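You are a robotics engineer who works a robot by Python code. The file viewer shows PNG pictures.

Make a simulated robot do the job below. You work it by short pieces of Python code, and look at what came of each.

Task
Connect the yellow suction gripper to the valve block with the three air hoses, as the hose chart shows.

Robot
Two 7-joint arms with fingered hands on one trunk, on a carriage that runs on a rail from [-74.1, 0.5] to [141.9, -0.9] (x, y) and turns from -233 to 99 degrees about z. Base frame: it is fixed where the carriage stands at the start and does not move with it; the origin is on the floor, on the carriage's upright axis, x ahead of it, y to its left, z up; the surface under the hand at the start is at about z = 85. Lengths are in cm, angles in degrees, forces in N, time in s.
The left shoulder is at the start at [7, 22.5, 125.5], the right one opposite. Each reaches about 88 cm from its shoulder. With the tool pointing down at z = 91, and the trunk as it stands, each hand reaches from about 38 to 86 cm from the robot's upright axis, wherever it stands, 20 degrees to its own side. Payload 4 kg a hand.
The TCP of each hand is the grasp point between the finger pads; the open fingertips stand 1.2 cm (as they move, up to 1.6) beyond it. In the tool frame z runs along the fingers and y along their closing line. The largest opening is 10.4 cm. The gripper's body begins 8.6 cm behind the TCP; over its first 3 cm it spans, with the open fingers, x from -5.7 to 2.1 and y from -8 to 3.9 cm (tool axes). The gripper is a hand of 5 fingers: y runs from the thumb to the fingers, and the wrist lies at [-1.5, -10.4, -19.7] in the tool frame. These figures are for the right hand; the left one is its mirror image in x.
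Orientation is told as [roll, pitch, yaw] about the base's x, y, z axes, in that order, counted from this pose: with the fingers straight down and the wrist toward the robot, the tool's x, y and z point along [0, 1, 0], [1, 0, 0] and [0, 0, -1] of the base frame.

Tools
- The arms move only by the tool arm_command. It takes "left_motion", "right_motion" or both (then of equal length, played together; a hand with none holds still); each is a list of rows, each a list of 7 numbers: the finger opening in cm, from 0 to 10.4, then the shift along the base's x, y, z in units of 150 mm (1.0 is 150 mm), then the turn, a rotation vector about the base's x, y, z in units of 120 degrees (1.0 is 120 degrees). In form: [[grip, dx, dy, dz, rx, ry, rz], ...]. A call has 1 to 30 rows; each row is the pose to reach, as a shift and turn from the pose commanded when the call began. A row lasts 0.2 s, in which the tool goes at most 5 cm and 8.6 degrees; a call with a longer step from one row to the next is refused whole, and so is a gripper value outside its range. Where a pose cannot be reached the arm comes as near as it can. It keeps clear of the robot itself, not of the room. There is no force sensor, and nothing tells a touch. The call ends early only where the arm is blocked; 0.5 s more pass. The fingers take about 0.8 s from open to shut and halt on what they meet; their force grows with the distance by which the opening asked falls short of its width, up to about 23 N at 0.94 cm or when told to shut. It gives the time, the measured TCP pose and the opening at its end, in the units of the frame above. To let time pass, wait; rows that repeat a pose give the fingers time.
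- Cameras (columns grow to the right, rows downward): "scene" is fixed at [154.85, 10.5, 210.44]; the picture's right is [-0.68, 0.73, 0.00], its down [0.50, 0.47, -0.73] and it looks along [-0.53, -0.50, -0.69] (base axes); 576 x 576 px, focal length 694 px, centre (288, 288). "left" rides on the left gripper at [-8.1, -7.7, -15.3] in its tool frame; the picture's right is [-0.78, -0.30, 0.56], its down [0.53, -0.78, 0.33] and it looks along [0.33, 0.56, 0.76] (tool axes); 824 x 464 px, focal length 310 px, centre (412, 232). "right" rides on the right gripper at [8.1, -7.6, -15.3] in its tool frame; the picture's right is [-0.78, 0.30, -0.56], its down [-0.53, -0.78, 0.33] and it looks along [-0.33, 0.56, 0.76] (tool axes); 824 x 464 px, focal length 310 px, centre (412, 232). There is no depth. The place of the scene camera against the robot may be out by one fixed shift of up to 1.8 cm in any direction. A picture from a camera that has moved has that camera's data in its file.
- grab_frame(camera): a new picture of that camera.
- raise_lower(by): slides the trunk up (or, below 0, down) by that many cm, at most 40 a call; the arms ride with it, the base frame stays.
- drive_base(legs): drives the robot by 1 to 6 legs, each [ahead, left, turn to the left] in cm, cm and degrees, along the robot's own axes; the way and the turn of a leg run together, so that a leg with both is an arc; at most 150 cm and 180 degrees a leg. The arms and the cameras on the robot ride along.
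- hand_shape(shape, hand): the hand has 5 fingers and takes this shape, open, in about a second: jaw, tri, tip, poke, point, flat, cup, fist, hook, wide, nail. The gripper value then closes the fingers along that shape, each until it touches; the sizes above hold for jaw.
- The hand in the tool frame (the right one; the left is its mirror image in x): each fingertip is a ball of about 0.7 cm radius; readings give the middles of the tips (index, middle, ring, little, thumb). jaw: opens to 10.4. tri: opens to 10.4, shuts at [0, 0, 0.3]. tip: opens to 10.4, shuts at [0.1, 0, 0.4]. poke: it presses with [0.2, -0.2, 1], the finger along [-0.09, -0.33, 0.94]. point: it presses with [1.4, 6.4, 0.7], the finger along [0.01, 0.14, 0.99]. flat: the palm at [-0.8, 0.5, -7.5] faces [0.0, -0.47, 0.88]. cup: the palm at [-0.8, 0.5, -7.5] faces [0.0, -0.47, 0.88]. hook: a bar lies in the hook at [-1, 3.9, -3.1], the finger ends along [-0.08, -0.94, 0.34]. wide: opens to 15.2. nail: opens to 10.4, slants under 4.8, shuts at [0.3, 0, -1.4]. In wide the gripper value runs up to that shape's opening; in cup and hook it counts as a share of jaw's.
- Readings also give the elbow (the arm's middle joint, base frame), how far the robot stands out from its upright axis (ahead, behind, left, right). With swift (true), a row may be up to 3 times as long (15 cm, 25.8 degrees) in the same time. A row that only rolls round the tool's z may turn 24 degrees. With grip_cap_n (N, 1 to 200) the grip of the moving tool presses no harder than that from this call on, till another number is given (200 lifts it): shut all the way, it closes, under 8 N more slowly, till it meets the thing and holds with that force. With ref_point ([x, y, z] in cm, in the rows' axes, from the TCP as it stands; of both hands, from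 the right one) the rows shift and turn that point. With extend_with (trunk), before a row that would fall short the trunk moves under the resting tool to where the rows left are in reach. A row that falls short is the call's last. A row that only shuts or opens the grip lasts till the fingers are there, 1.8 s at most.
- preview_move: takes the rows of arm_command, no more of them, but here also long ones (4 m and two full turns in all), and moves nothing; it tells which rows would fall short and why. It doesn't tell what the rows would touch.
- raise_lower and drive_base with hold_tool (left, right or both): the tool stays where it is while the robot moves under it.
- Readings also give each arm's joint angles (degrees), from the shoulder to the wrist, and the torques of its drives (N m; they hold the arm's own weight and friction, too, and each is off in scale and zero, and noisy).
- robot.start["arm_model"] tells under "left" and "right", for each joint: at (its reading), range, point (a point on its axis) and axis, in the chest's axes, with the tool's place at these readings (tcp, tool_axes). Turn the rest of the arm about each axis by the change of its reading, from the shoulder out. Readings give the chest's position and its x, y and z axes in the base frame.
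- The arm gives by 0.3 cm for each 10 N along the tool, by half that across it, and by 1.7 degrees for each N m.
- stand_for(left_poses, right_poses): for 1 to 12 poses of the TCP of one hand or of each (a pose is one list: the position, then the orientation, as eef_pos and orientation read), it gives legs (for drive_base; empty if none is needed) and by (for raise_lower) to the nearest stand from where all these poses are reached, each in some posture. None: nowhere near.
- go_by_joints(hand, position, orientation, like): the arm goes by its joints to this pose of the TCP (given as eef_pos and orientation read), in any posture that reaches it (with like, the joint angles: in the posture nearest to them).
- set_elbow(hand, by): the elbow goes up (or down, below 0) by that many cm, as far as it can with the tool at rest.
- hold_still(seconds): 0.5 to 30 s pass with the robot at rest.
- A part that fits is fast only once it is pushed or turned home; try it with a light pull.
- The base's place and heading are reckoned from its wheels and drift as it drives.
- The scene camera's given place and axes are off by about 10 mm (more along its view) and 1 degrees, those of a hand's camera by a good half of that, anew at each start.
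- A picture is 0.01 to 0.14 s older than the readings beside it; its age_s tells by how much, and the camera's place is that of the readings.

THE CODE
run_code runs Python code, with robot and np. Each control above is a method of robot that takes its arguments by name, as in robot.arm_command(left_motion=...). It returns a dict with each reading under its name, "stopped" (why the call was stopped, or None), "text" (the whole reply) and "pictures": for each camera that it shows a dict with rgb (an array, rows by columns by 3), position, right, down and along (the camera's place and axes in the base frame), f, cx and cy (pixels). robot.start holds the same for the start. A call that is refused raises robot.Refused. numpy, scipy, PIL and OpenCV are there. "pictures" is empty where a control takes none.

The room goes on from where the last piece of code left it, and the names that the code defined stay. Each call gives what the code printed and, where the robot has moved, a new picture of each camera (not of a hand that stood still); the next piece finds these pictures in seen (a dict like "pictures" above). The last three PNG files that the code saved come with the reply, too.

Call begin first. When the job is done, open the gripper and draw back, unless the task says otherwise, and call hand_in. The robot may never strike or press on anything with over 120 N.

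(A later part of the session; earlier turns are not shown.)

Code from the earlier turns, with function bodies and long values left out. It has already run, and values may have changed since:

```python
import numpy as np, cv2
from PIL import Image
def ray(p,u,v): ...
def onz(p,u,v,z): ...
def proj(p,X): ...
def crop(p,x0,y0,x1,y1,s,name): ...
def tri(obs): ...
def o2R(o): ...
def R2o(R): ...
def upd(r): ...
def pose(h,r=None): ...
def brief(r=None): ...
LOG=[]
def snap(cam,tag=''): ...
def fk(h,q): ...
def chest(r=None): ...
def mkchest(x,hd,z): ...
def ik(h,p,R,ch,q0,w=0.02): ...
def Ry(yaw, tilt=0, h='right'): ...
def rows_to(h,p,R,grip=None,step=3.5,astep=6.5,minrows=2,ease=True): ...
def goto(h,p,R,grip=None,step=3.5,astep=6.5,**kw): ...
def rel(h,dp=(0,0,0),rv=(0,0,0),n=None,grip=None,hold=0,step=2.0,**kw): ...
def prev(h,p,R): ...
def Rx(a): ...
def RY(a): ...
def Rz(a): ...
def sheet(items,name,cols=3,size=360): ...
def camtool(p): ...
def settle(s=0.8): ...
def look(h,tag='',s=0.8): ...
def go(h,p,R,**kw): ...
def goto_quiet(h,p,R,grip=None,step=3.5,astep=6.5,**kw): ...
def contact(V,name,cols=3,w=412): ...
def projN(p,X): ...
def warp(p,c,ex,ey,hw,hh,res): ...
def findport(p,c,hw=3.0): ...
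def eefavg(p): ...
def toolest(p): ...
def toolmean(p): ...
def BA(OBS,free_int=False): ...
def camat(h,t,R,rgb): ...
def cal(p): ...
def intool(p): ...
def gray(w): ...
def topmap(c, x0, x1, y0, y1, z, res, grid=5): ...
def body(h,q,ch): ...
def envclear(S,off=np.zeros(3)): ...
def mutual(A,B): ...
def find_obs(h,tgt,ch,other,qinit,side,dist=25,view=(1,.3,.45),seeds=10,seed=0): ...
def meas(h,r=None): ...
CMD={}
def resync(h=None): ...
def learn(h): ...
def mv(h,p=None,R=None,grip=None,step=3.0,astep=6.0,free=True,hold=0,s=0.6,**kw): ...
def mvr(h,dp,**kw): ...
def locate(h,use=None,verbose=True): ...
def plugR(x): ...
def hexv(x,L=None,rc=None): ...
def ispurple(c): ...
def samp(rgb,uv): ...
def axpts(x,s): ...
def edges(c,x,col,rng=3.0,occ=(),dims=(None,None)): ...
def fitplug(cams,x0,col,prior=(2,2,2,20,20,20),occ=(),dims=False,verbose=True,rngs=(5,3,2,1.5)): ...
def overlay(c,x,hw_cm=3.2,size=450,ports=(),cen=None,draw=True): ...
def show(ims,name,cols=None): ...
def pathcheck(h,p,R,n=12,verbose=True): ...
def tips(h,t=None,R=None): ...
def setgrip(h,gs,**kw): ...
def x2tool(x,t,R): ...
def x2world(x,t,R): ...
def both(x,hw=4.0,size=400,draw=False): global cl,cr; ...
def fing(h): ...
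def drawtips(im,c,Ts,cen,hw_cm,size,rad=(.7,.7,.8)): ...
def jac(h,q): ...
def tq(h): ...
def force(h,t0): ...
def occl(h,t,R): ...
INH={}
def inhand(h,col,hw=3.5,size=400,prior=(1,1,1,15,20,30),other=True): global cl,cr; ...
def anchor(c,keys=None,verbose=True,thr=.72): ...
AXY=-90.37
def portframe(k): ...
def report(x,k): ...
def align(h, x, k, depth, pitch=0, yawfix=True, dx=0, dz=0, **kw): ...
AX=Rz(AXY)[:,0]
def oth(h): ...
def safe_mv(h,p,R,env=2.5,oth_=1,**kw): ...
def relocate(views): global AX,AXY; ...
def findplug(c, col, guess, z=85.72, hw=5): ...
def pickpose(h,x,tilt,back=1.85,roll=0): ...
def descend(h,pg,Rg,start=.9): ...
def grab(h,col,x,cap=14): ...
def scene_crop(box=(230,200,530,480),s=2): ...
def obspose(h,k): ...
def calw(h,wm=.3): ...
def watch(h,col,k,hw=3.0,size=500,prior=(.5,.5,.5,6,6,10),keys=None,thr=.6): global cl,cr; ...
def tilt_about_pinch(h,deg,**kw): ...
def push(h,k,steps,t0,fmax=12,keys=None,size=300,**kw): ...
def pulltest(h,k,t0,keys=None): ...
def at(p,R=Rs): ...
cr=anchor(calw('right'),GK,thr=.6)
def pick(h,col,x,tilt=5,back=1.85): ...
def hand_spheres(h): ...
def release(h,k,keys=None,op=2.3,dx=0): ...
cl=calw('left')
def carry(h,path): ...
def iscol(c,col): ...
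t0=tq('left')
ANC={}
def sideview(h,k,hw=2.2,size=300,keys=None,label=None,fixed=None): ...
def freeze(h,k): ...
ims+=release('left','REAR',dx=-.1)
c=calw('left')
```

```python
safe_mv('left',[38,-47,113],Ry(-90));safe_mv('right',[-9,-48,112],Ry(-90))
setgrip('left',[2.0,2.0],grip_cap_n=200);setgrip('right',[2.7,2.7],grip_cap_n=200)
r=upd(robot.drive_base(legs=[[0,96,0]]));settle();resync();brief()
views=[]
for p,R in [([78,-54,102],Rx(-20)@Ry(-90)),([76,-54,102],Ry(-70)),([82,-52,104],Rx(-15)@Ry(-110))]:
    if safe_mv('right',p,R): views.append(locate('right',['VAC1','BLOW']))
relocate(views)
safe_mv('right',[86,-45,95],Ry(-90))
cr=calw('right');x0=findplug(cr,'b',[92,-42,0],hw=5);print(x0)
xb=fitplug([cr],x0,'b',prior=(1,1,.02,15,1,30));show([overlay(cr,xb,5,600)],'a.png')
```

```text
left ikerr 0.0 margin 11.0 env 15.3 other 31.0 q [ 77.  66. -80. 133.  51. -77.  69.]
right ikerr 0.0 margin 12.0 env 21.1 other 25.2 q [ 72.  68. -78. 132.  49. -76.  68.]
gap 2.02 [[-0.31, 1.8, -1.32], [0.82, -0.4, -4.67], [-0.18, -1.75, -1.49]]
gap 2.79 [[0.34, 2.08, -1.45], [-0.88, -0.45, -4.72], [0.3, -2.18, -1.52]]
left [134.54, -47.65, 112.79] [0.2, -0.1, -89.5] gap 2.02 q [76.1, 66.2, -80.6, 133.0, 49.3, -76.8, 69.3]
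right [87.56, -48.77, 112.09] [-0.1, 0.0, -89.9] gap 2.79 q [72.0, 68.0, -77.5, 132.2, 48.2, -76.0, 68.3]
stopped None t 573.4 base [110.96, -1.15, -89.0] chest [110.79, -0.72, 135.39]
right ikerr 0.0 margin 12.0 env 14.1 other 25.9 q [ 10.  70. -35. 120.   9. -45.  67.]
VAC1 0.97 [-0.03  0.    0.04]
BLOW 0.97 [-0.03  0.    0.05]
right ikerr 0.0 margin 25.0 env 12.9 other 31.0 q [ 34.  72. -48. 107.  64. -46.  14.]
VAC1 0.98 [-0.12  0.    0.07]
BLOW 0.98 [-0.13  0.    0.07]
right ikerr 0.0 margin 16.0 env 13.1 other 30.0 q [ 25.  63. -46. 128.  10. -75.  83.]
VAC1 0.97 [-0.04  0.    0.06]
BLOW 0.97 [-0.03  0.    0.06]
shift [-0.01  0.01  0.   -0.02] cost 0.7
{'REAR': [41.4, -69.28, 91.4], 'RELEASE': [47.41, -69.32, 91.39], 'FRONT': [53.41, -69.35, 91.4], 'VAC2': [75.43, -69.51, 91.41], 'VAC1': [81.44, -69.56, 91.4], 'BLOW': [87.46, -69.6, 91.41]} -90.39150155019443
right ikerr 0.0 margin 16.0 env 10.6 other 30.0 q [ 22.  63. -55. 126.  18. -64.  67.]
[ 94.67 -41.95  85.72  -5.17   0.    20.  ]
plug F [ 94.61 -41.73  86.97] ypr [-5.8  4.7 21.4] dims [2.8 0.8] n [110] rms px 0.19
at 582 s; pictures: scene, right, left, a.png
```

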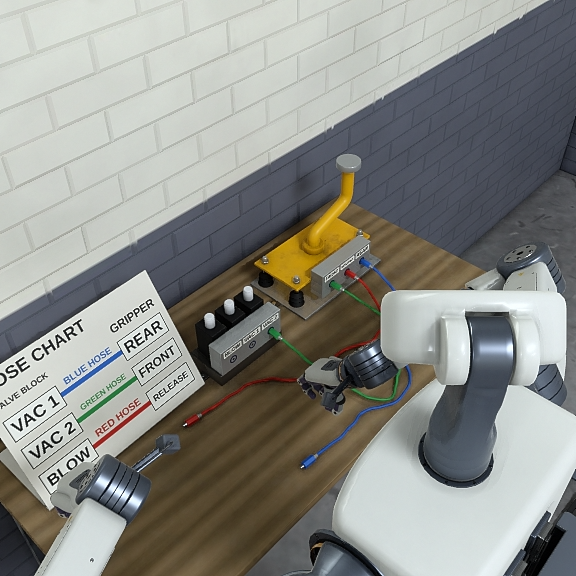

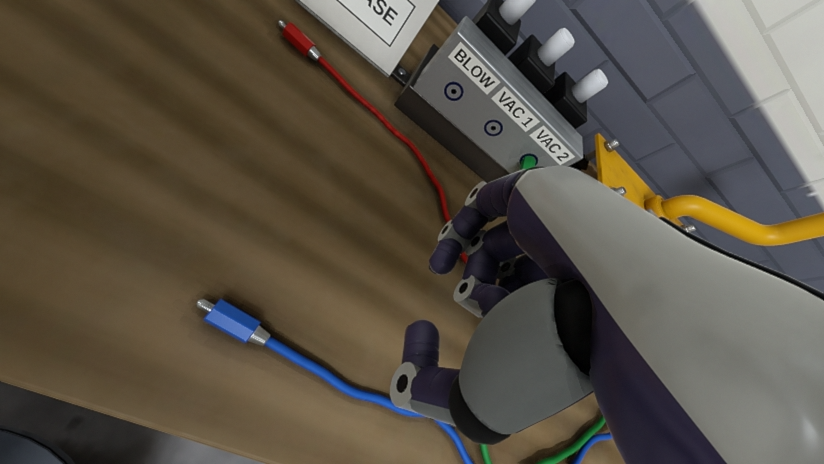

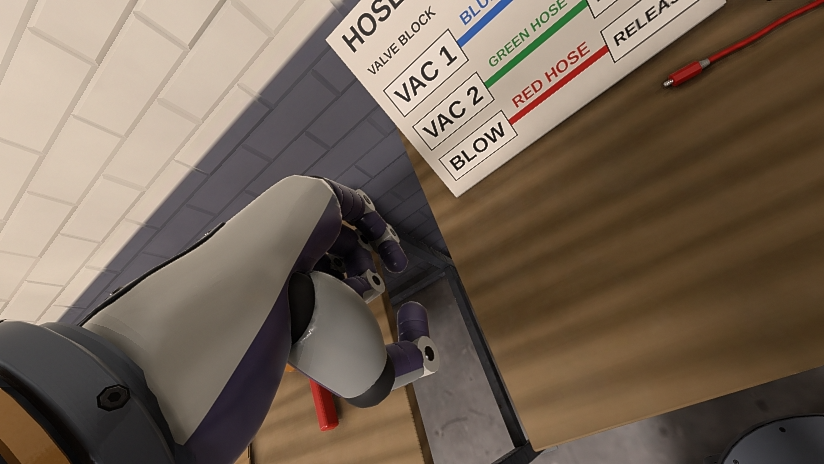

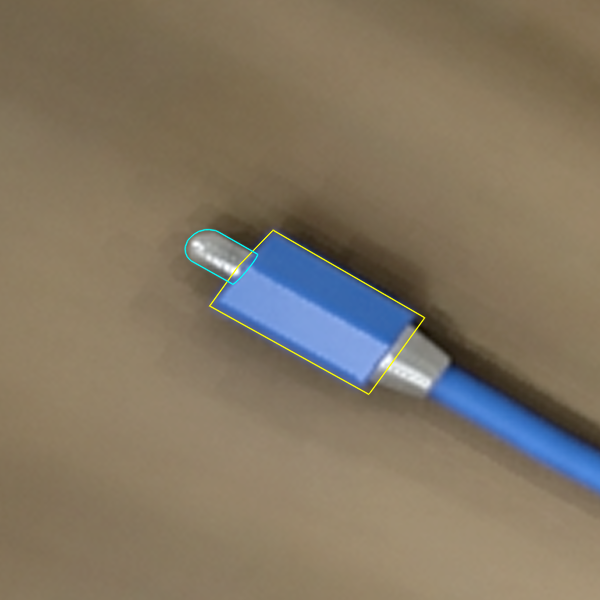

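```python
TPR=(1,1,.0005,15,.03,30)
def pick(h,col,x,tilt=5,back=1.85):
    pg,Rg=pickpose(h,x,tilt,back)
    w=pathcheck(h,pg+[0,0,3],Rg)
    if w[:,0].max()>.4 or w[:,3].min()<1: print('NOT MOVED');return None
    mv(h,pg+[0,0,3],Rg,step=2)
    c=calw(h,.5);x=fitplug([c],x,col,prior=TPR,occ=occl(h,c['t'],c['R']));pg,Rg=pickpose(h,x,tilt,back)
    mv(h,pg+[0,0,1.2],Rg,step=.7);mv(h,pg+[0,0,.8],Rg,step=.7);ts=[tq(h)]
    for dz in (.5,.3): mv(h,pg+[0,0,dz],Rg,step=.7,free=False,s=.5);ts.append(tq(h))
    t0=np.mean(ts,0);print('   base',[force(h,t).round(1) for t in ts])
    for dz in [.1,-.03,-.15,-.27,-.4]:
        mv(h,pg+[0,0,dz],Rg,step=.7,free=False,s=.5);f=force(h,t0)
        print('  ',round(dz,2),'F',f.round(1),'tips z',tips(h)[[0,2],2])
        if f[2]>2.0 and dz<0 or f[2]>4: break
    ims=[overlay(calw(h),x,4,500)];grab(h,col,x)
    c=calw(h);s=1 if h=='right' else -1
    x0=np.array([s*(back+.3),-.25,-1.4,0 if s>0 else 180,0,INH[h][5]])
    INH[h]=fitplug([intool(LOG[-1])],x0,col,prior=(.5,.5,.002,10,.3,20),occ=occl(h,np.zeros(3),np.eye(3)))
    return ims+[overlay(intool(LOG[-1]),INH[h],4,500)]
xb=fitplug([cr],x0,'b',prior=TPR)
ims=pick('right','b',xb,back=1.9);show(ims,'a.png')
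```

```text
plug F [ 94.7  -41.89  85.72] ypr [-5.2  0.  21.7] dims [2.8 0.8] n [100] rms px 0.93
right ikerr 0.0 margin 19.0 env 2.9 other 31.0 q [  4.  45. -47. 119.  -0. -65.  69.]
plug F [ 94.62 -41.88  85.72] ypr [-5.6  0.  36.5] dims [2.8 0.8] n [105] rms px 0.18
   base [array([-0.1,  0. ,  0.3]), array([-0.1,  0.1,  0.1]), array([0., 0., 0.])]
   0.1 F [-0.1  0.1  0.2] tips z [85.85 85.91]
   -0.03 F [-0.3  0.1  0.9] tips z [85.72 85.78]
   -0.15 F [ 0.2 -0.8  2.3] tips z [85.71 85.8 ]
gap 1.08 [[0.39, 1.26, -1.37], [-0.76, -0.41, -5.38], [0.25, -1.48, -1.52]]
gap 1.08 [[0.22, 1.19, -1.43], [-0.79, -0.25, -5.73], [0.25, -1.48, -1.52]] dev [-0.05  0.1   0.09]
gap 0.79 [[0.51, 0.98, -1.39], [-0.78, -0.25, -5.79], [0.1, -1.36, -1.5]]
plug F [ 2.19 -0.47 -1.4 ] ypr [  -6.5    0.2 -164.8] dims [2.8 0.8] n [71] rms px 0.17
at 597 s; pictures: scene, right, a.png
```

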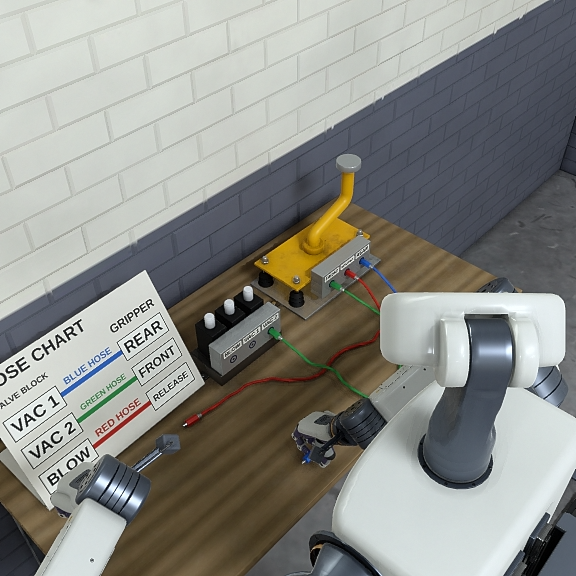

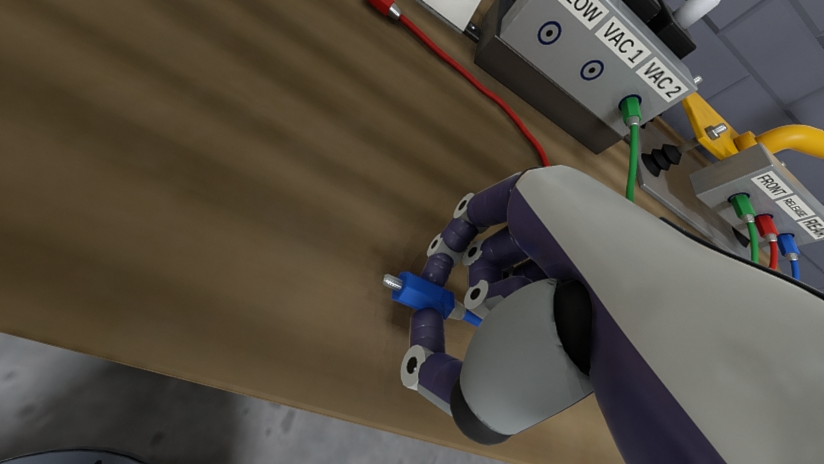

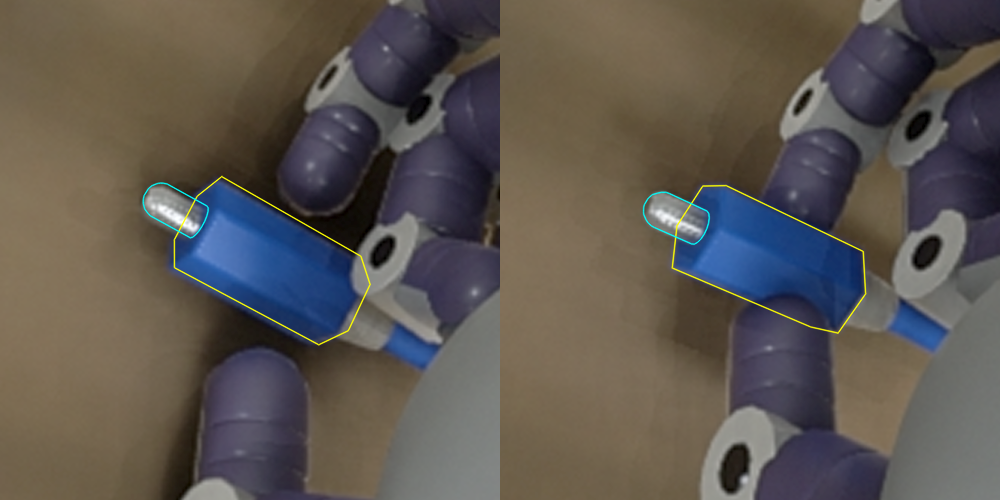

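```python
po,Ro=obspose('left','VAC1');safe_mv('left',po+[22,2,8],Ro)
def carry2(h,path):
    ims=[]
    for p,R in path:
        w=pathcheck(h,p,R)
        if w[:,0].max()>.3 or w[:,3].min()<1 or w[2:,2].min()<1: print('NOT MOVED');break
        t0=tq(h);mv(h,p,R,step=1.2,astep=3.5);fing(h)
        c=calw(oth(h));ims.append(np.hstack([cv2.resize(topmap(c,36,106,-72,-32,85.5,.11,10),(640,366)),cv2.resize(snap('scene')['rgb'][250:470,160:440],(466,366),interpolation=cv2.INTER_CUBIC)]))
    return ims
ims=carry2('right',[([89,-45,97],Ry(-105,5)),([84,-51,99],Ry(-140,5))]);show(ims,'a.png',1)
```

```text
left ikerr 0.0 margin 16.0 env 12.9 other 24.2 q [ 41.  34. -50.  85.  92. -60. 114.]
right ikerr 0.0 margin 15.0 env 3.1 other 23.9 q [ 29.  59. -61. 129.  16. -78.  86.]
gap 0.79 [[0.51, 0.98, -1.39], [-0.78, -0.25, -5.79], [0.23, -1.28, -1.44]] dev [0.01 0.16 0.05]
right ikerr 0.0 margin 16.0 env 12.8 other 21.4 q [ 57.  55. -82. 117.  29. -94. 118.]
gap 0.79 [[0.51, 0.98, -1.39], [-0.78, -0.25, -5.79], [0.23, -1.28, -1.44]] dev [ 0.02  0.01 -0.01]
at 609 s; pictures: scene, right, left, a.png
```

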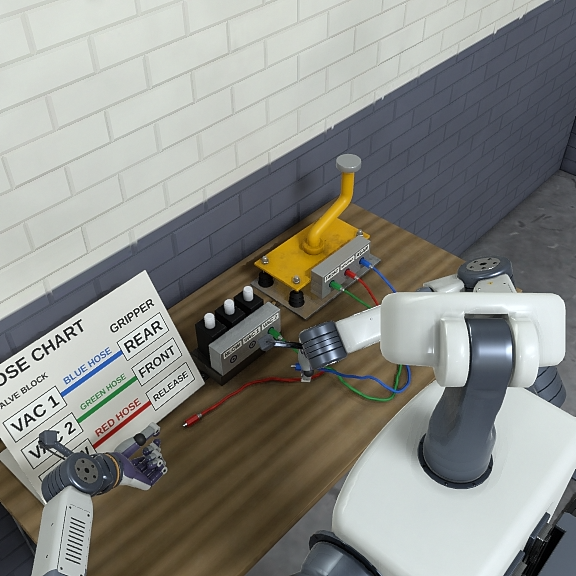

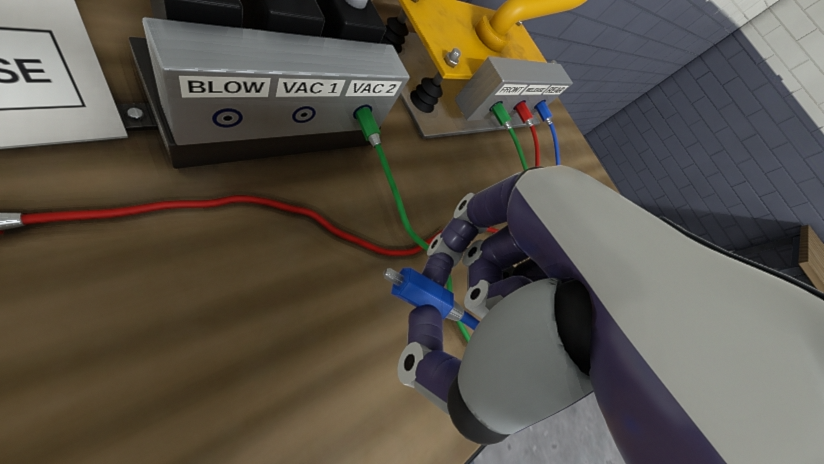

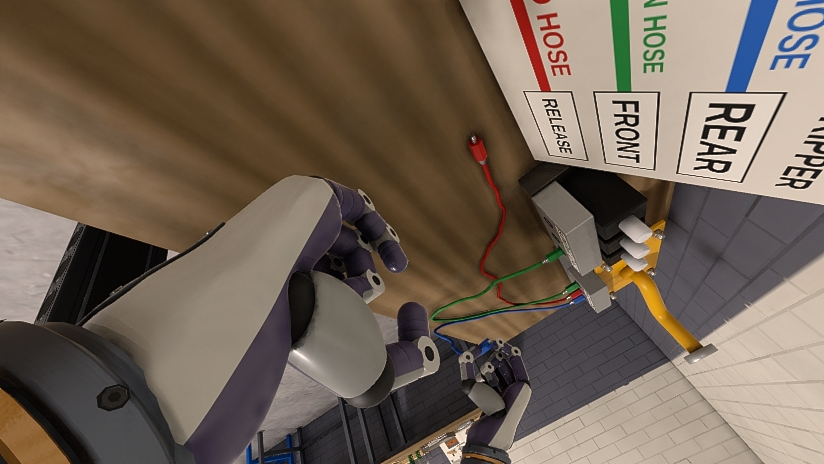

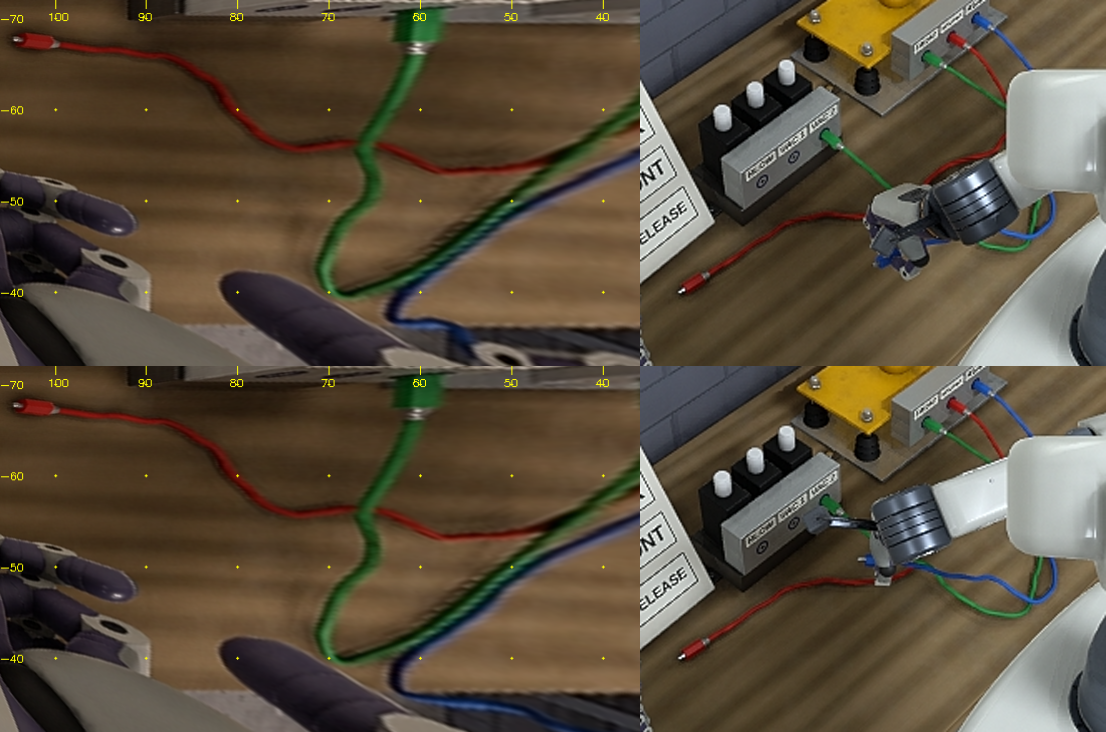

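```python
ims=carry2('right',[([82,-57,96],Ry(-172,4)),([81.5,-61.5,90],Ry(-183,3))]);show(ims,'b.png',1)
safe_mv('left',po+[1,1.5,0],Ro)
VK=['VAC1','BLOW']
x,ims=watch('right','b','VAC1',keys=VK,prior=(.5,.5,.5,8,12,10));show(ims,'a.png');brief()
```

```text
right ikerr 0.0 margin 17.0 env 10.7 other 20.2 q [ 70.  41. -95.  92.  46. -98. 141.]
gap 0.79 [[0.51, 0.98, -1.39], [-0.78, -0.25, -5.79], [0.23, -1.28, -1.44]] dev [ 0.08  0.02 -0.04]
right ikerr 0.0 margin 17.0 env 5.7 other 18.6 q [ 61.  29. -86.  66.  43. -96. 138.]
gap 0.79 [[0.51, 0.98, -1.39], [-0.78, -0.25, -5.79], [0.23, -1.28, -1.44]] dev [-0.02  0.01  0.11]
left ikerr 0.0 margin 30.0 env 4.9 other 3.6 q [ 45.   7. -64.  62.  82. -45. 118.]
  anchor left ['VAC1', 'BLOW'] [ 0.08 -0.11  0.04 -0.01  0.03  0.  ] res 0.6
plug F [ 81.7  -63.67  91.69] ypr [-89.4  -6.8  15.8] dims [2.8 0.8] n [27, 48] rms px 0.32
  in tool [   2.25   -0.3    -1.53   -3.56    3.66 -164.02]
  tip (depth,dx,dz) [-4.93  0.24  0.41] face [-5.9   0.22  0.29] yaw err 1.0 pitch -6.8
left [94.72, -58.42, 96.11] [-72.9, 83.3, -69.9] gap 2.02 q [50.9, 8.5, -75.1, 61.8, 92.1, -38.8, 118.0]
right [81.6, -61.52, 90.19] [3.3, 0.1, 177.1] gap 0.79 q [54.7, 28.3, -73.6, 66.2, 32.8, -99.4, 133.1]
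stopped None t 617.0 base [110.96, -1.15, -89.0] chest [110.8, -0.68, 135.43]
at 617 s; pictures: scene, right, left, b.png, a.png
```

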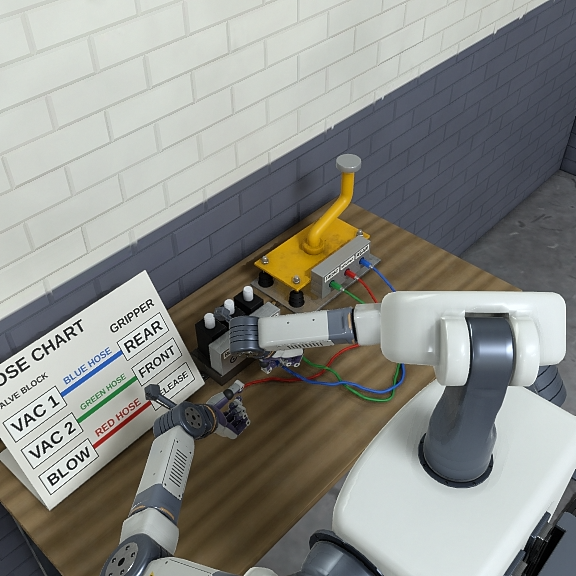

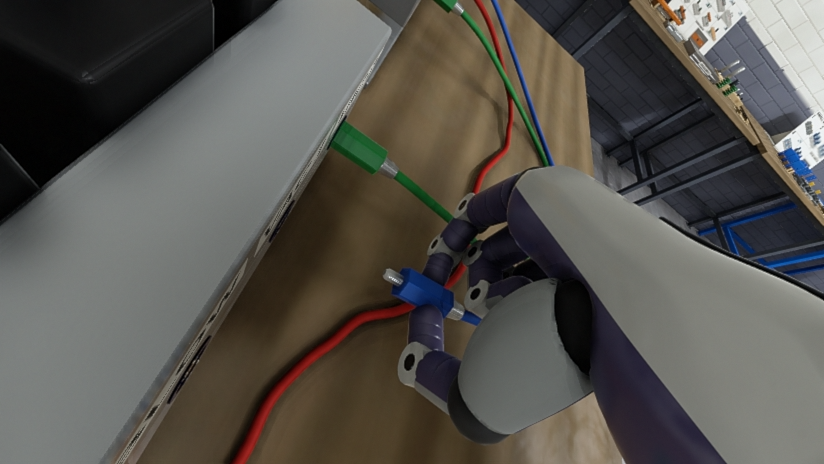

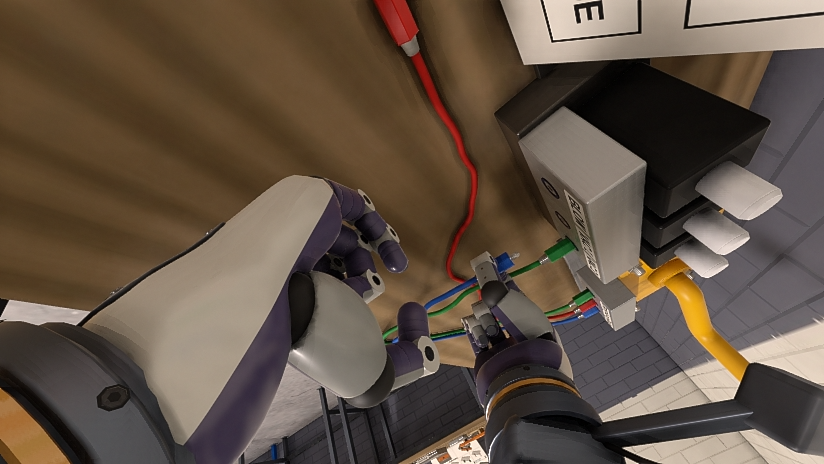

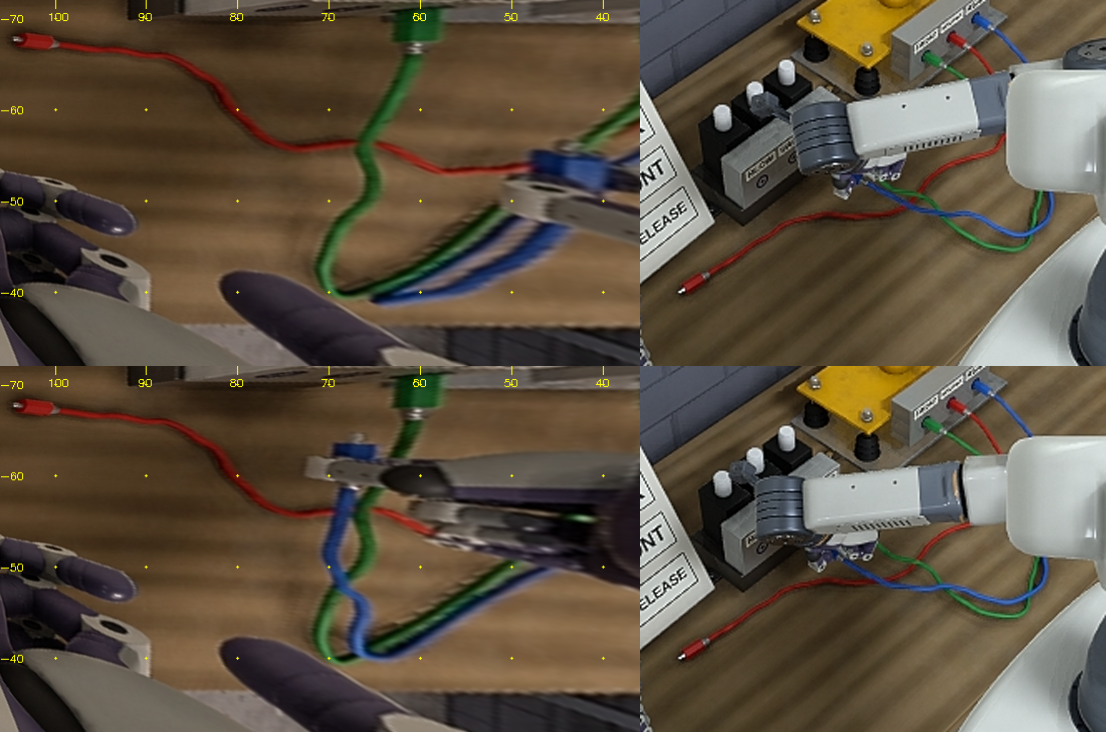

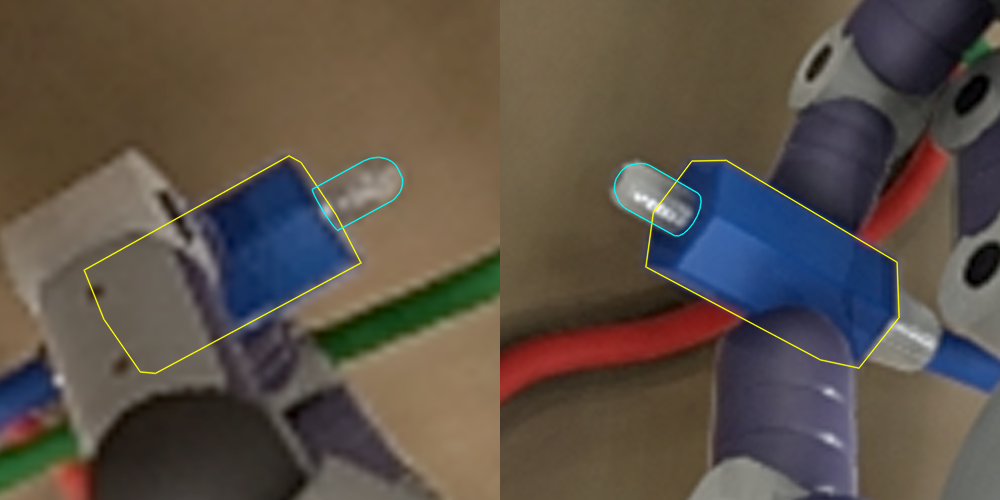

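```python
setgrip('right',[0,0],grip_cap_n=21)
x,ims=watch('right','b','VAC1',keys=VK)
align('right',x,'VAC1',-2.2,pitch=None,yawfix=False,step=.6)
x,i2=watch('right','b','VAC1',keys=VK);show(ims+i2,'a.png',2)
```

```text
gap 0.69 [[0.39, 0.95, -1.32], [-0.78, -0.25, -5.79], [0.47, -1.33, -1.43]]
  anchor left ['VAC1', 'BLOW'] [ 0.07 -0.12  0.03 -0.02  0.02 -0.  ] res 0.6
plug F [ 81.51 -63.69  91.65] ypr [-94.5  -5.9  16.2] dims [2.8 0.8] n [27, 47] rms px 0.26
  in tool [   2.28   -0.11   -1.48    1.46    2.74 -163.86]
  tip (depth,dx,dz) [-4.91 -0.04  0.35] face [-5.88  0.03  0.25] yaw err -4.1 pitch -5.9
  move [ 0.02 -2.71 -0.35] to [ 81.52 -64.21  89.66] [  3.   0. 177.]
  anchor left ['VAC1', 'BLOW'] [ 0.07 -0.11  0.04 -0.02  0.03 -0.01] res 0.6
plug F [ 81.54 -66.29  91.08] ypr [-93.4  -4.2  13.5] dims [2.8 0.8] n [26, 64] rms px 0.33
  in tool [   2.17   -0.07   -1.32    0.39    1.06 -166.56]
  tip (depth,dx,dz) [-2.31  0.02 -0.25] face [-3.27  0.07 -0.32] yaw err -3.0 pitch -4.2
at 620 s; pictures: scene, right, a.png
```

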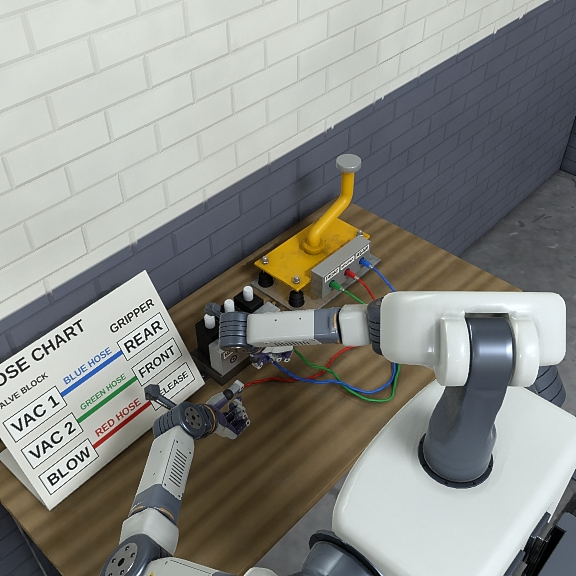

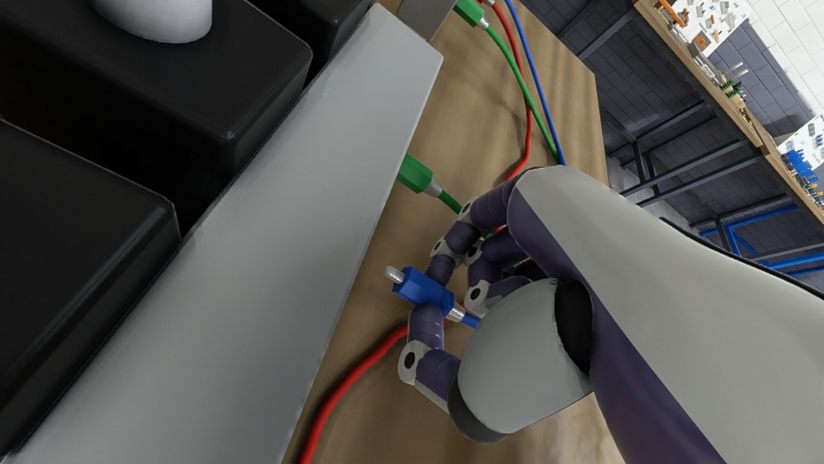

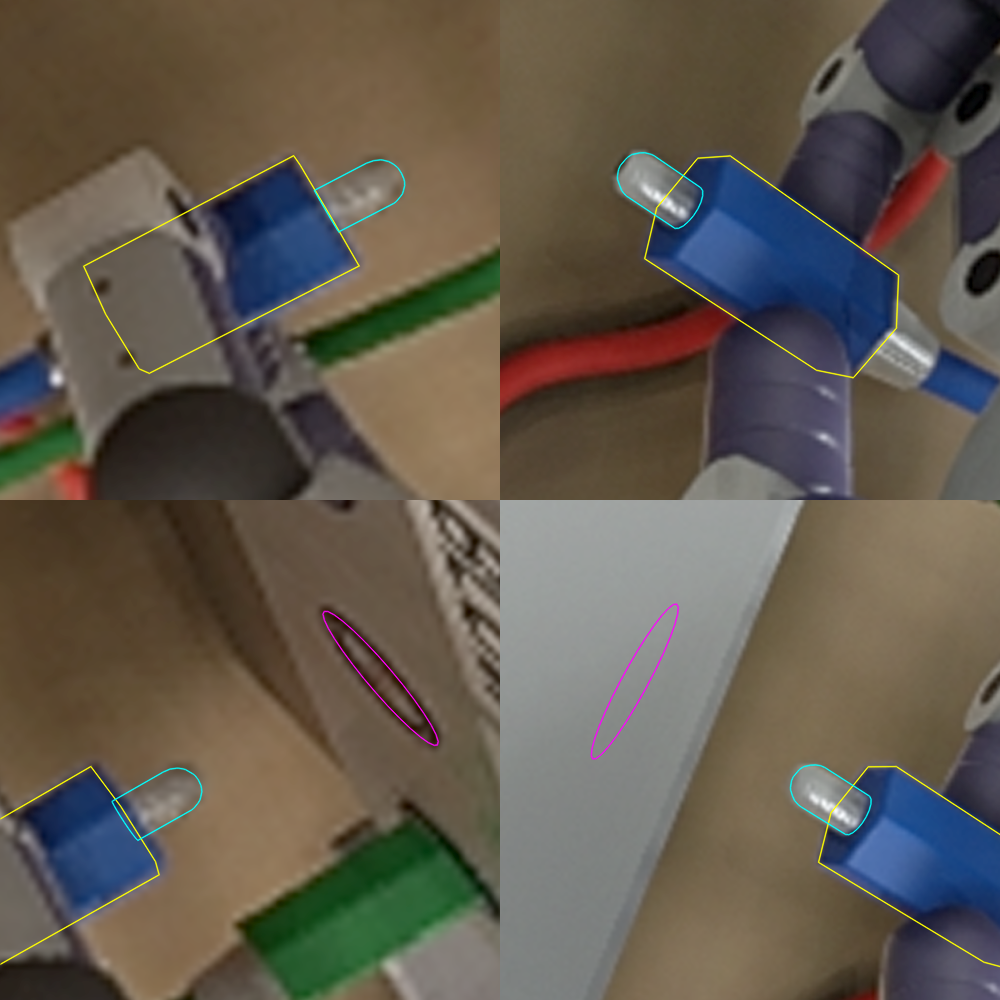

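```python
mvr('right',Rz(AXY)@[1.75,-.02,.22],step=.6)
x,i2=watch('right','b','VAC1',keys=VK,prior=(.15,.15,.15,2,3,3));freeze('right','VAC1')
show(i2+[sideview('right','VAC1',size=500)[0]],'a.png',3)
```

```text
anchor left ['VAC1', 'BLOW'] [ 0.07 -0.12  0.03 -0.02  0.02 -0.01] res 0.6
plug F [ 81.72 -68.11  91.32] ypr [-87.3  -3.4   9.9] dims [2.8 0.8] n [23, 29] rms px 0.39
  in tool [   2.22   -0.31   -1.33   -5.69    0.31 -169.81]
  tip (depth,dx,dz) [-0.49  0.31 -0.01] face [-1.46  0.26 -0.07] yaw err 3.1 pitch -3.4
at 622 s; pictures: scene, right, a.png
```

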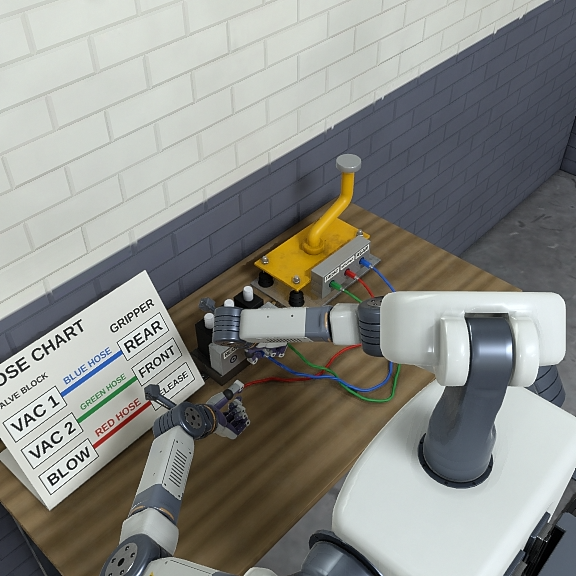

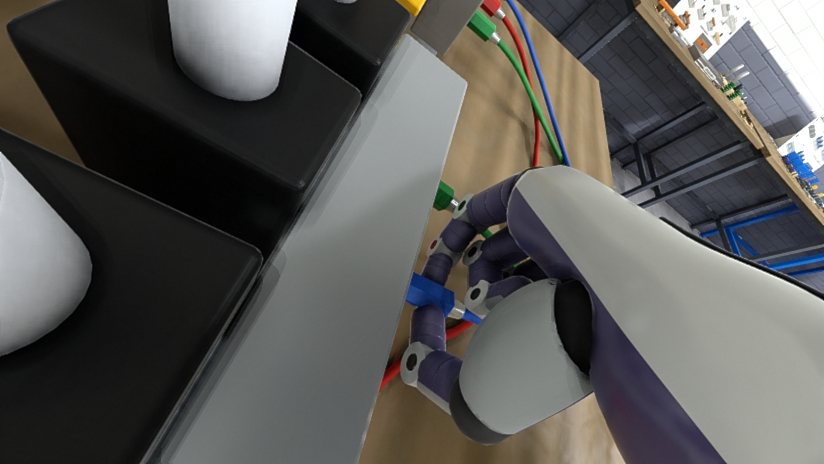

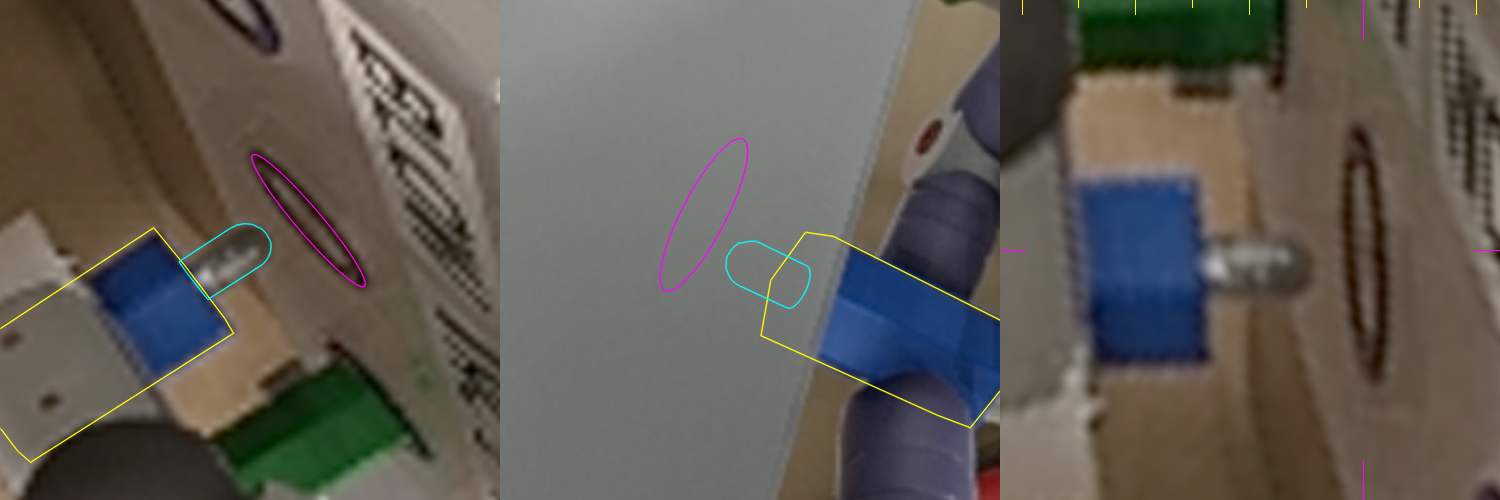

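```python
mvr('right',Rz(AXY)@[0,-.28,.01],step=.6)
x,i2=watch('right','b','VAC1',keys=VK,prior=(.15,.15,.15,2,3,3));freeze('right','VAC1');fing('right')
show(i2+[sideview('right','VAC1',size=500)[0]],'a.png',3)
```

```text
anchor left ['VAC1', 'BLOW'] [ 0.04 -0.13  0.03 -0.02  0.01 -0.01] res 0.4
plug F [ 81.43 -68.09  91.32] ypr [-87.2  -3.4  10.3] dims [2.8 0.8] n [23, 28] rms px 0.29
  in tool [   2.21   -0.3    -1.32   -5.75    0.3  -169.41]
  tip (depth,dx,dz) [-0.51  0.03 -0.02] face [-1.47 -0.03 -0.08] yaw err 3.1 pitch -3.4
gap 0.67 [[0.46, 0.96, -1.41], [-0.78, -0.25, -5.79], [0.32, -1.32, -1.52]] dev [ 0.03  0.05 -0.03]
at 623 s; pictures: scene, right, a.png
```

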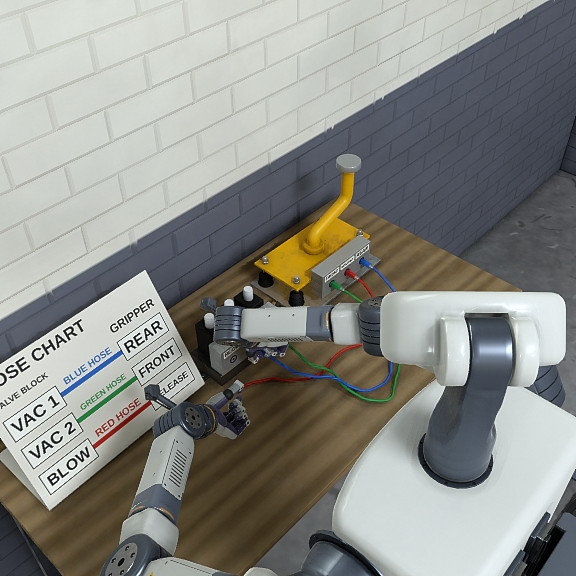

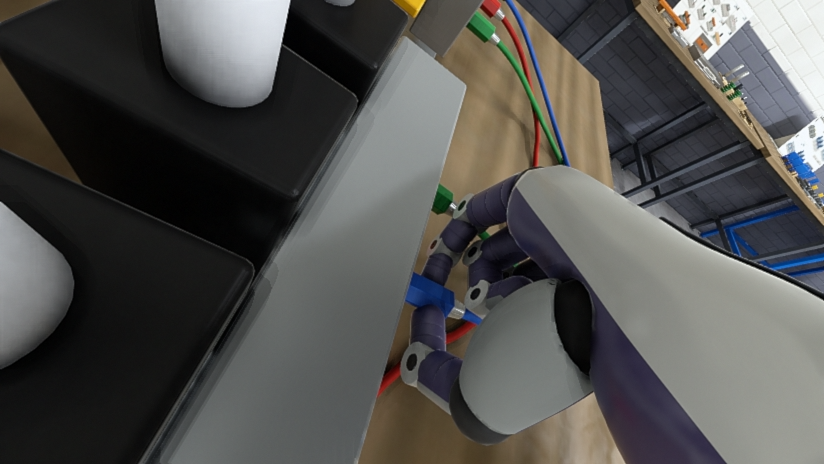

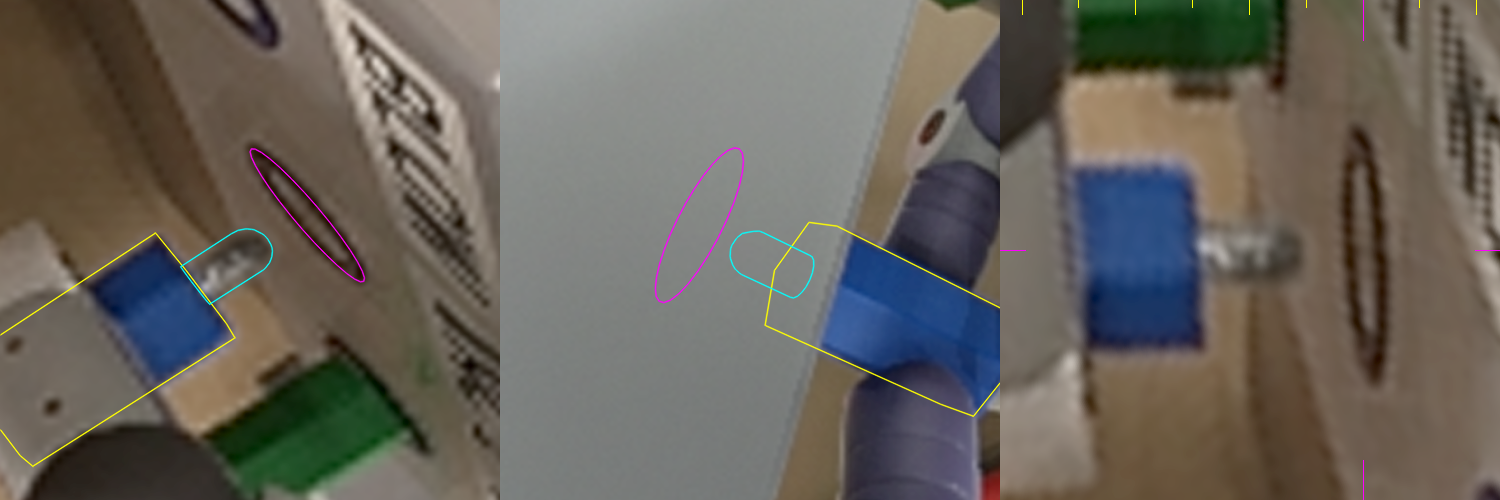

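```python
t0=tq('right')
ims=push('right','VAC1',[.4,.25,.15,.12,.12],t0,fmax=1.8,size=400);show(ims,'a.png',3)
```

```text
[0.4 0.  0. ] F [-0.3  0.1 -0.6] dev [0.01 0.01 0.05] tips [[0.46, 0.96, -1.41], [0.32, -1.32, -1.52]]
[0.65 0.   0.  ] F [-0.4  1.5 -0. ] dev [-0.05  0.07  0.01] tips [[0.46, 0.96, -1.41], [0.32, -1.32, -1.52]]
[0.8 0.  0. ] F [-0.4  3.3 -0.7] dev [-0.    0.14  0.01] tips [[0.46, 0.96, -1.41], [0.32, -1.32, -1.48]]
at 627 s; pictures: scene, right, a.png
```

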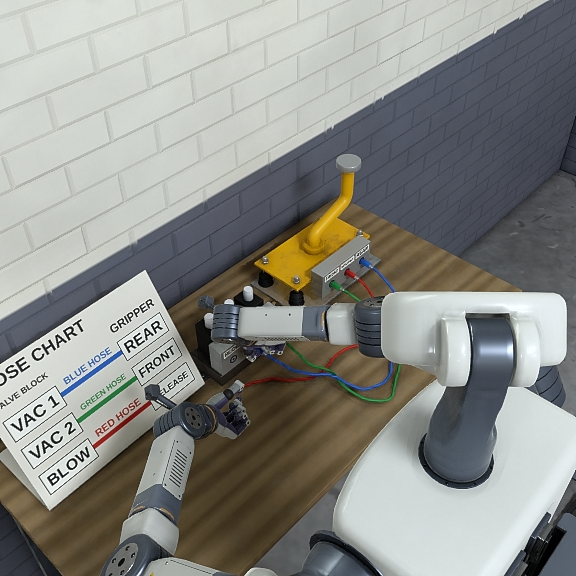

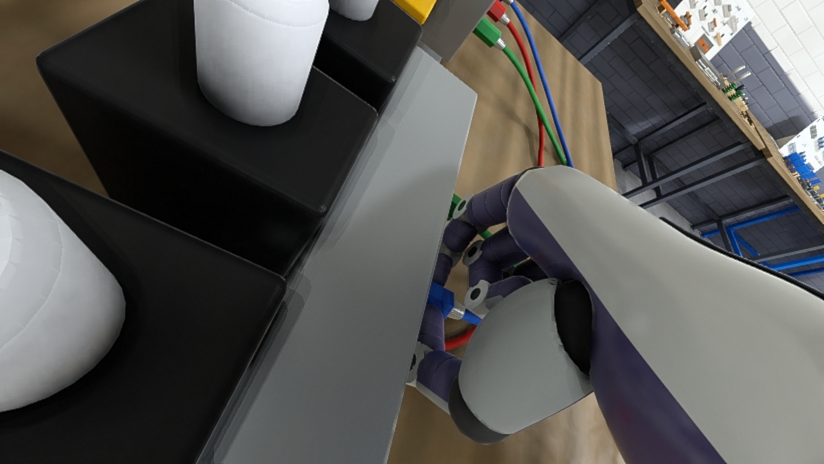

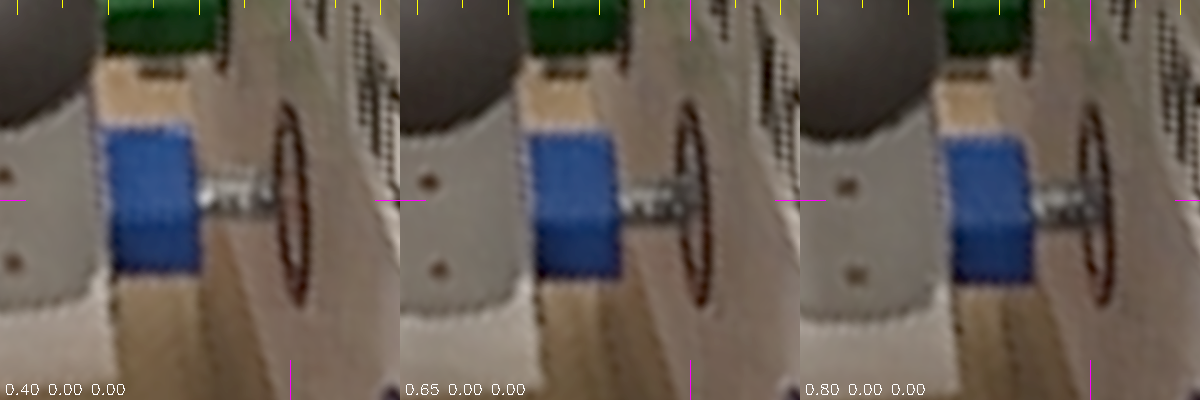

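```python
ims=push('right','VAC1',[[.1,.08,.1],[.2,.05,.06],.25,.2,.2,.2,.15,.15,.12,.12],t0,fmax=13.5);show(ims,'a.png',4)
```

```text
[0.1  0.08 0.1 ] F [-0.4  3.6 -0.9] dev [-0.04  0.16 -0.  ] tips [[0.46, 0.96, -1.41], [0.32, -1.32, -1.48]]
[0.3  0.13 0.16] F [-0.8  4.8 -0.9] dev [-0.12  0.24 -0.02] tips [[0.46, 0.96, -1.41], [0.32, -1.32, -1.48]]
[0.55 0.13 0.16] F [-1.1  7.5 -1. ] dev [-0.11  0.34  0.06] tips [[0.46, 0.96, -1.41], [0.26, -1.27, -1.43]]
[0.75 0.13 0.16] F [-0.8 10.7 -0.9] dev [-0.26  0.43  0.01] tips [[0.46, 0.96, -1.41], [0.26, -1.27, -1.43]]
[0.95 0.13 0.16] F [ 0.   9.3 -0.3] dev [-0.13  0.4  -0.01] tips [[0.46, 0.96, -1.41], [0.35, -1.27, -1.58]]
[1.15 0.13 0.16] F [-0.4 10.3 -0.5] dev [-0.1   0.46  0.02] tips [[0.46, 0.96, -1.41], [0.35, -1.27, -1.58]]
[1.3  0.13 0.16] F [ 0.6 13.6  0.7] dev [-0.06  0.56 -0.02] tips [[0.46, 0.96, -1.41], [0.35, -1.27, -1.58]]
at 634 s; pictures: scene, right, a.png
```

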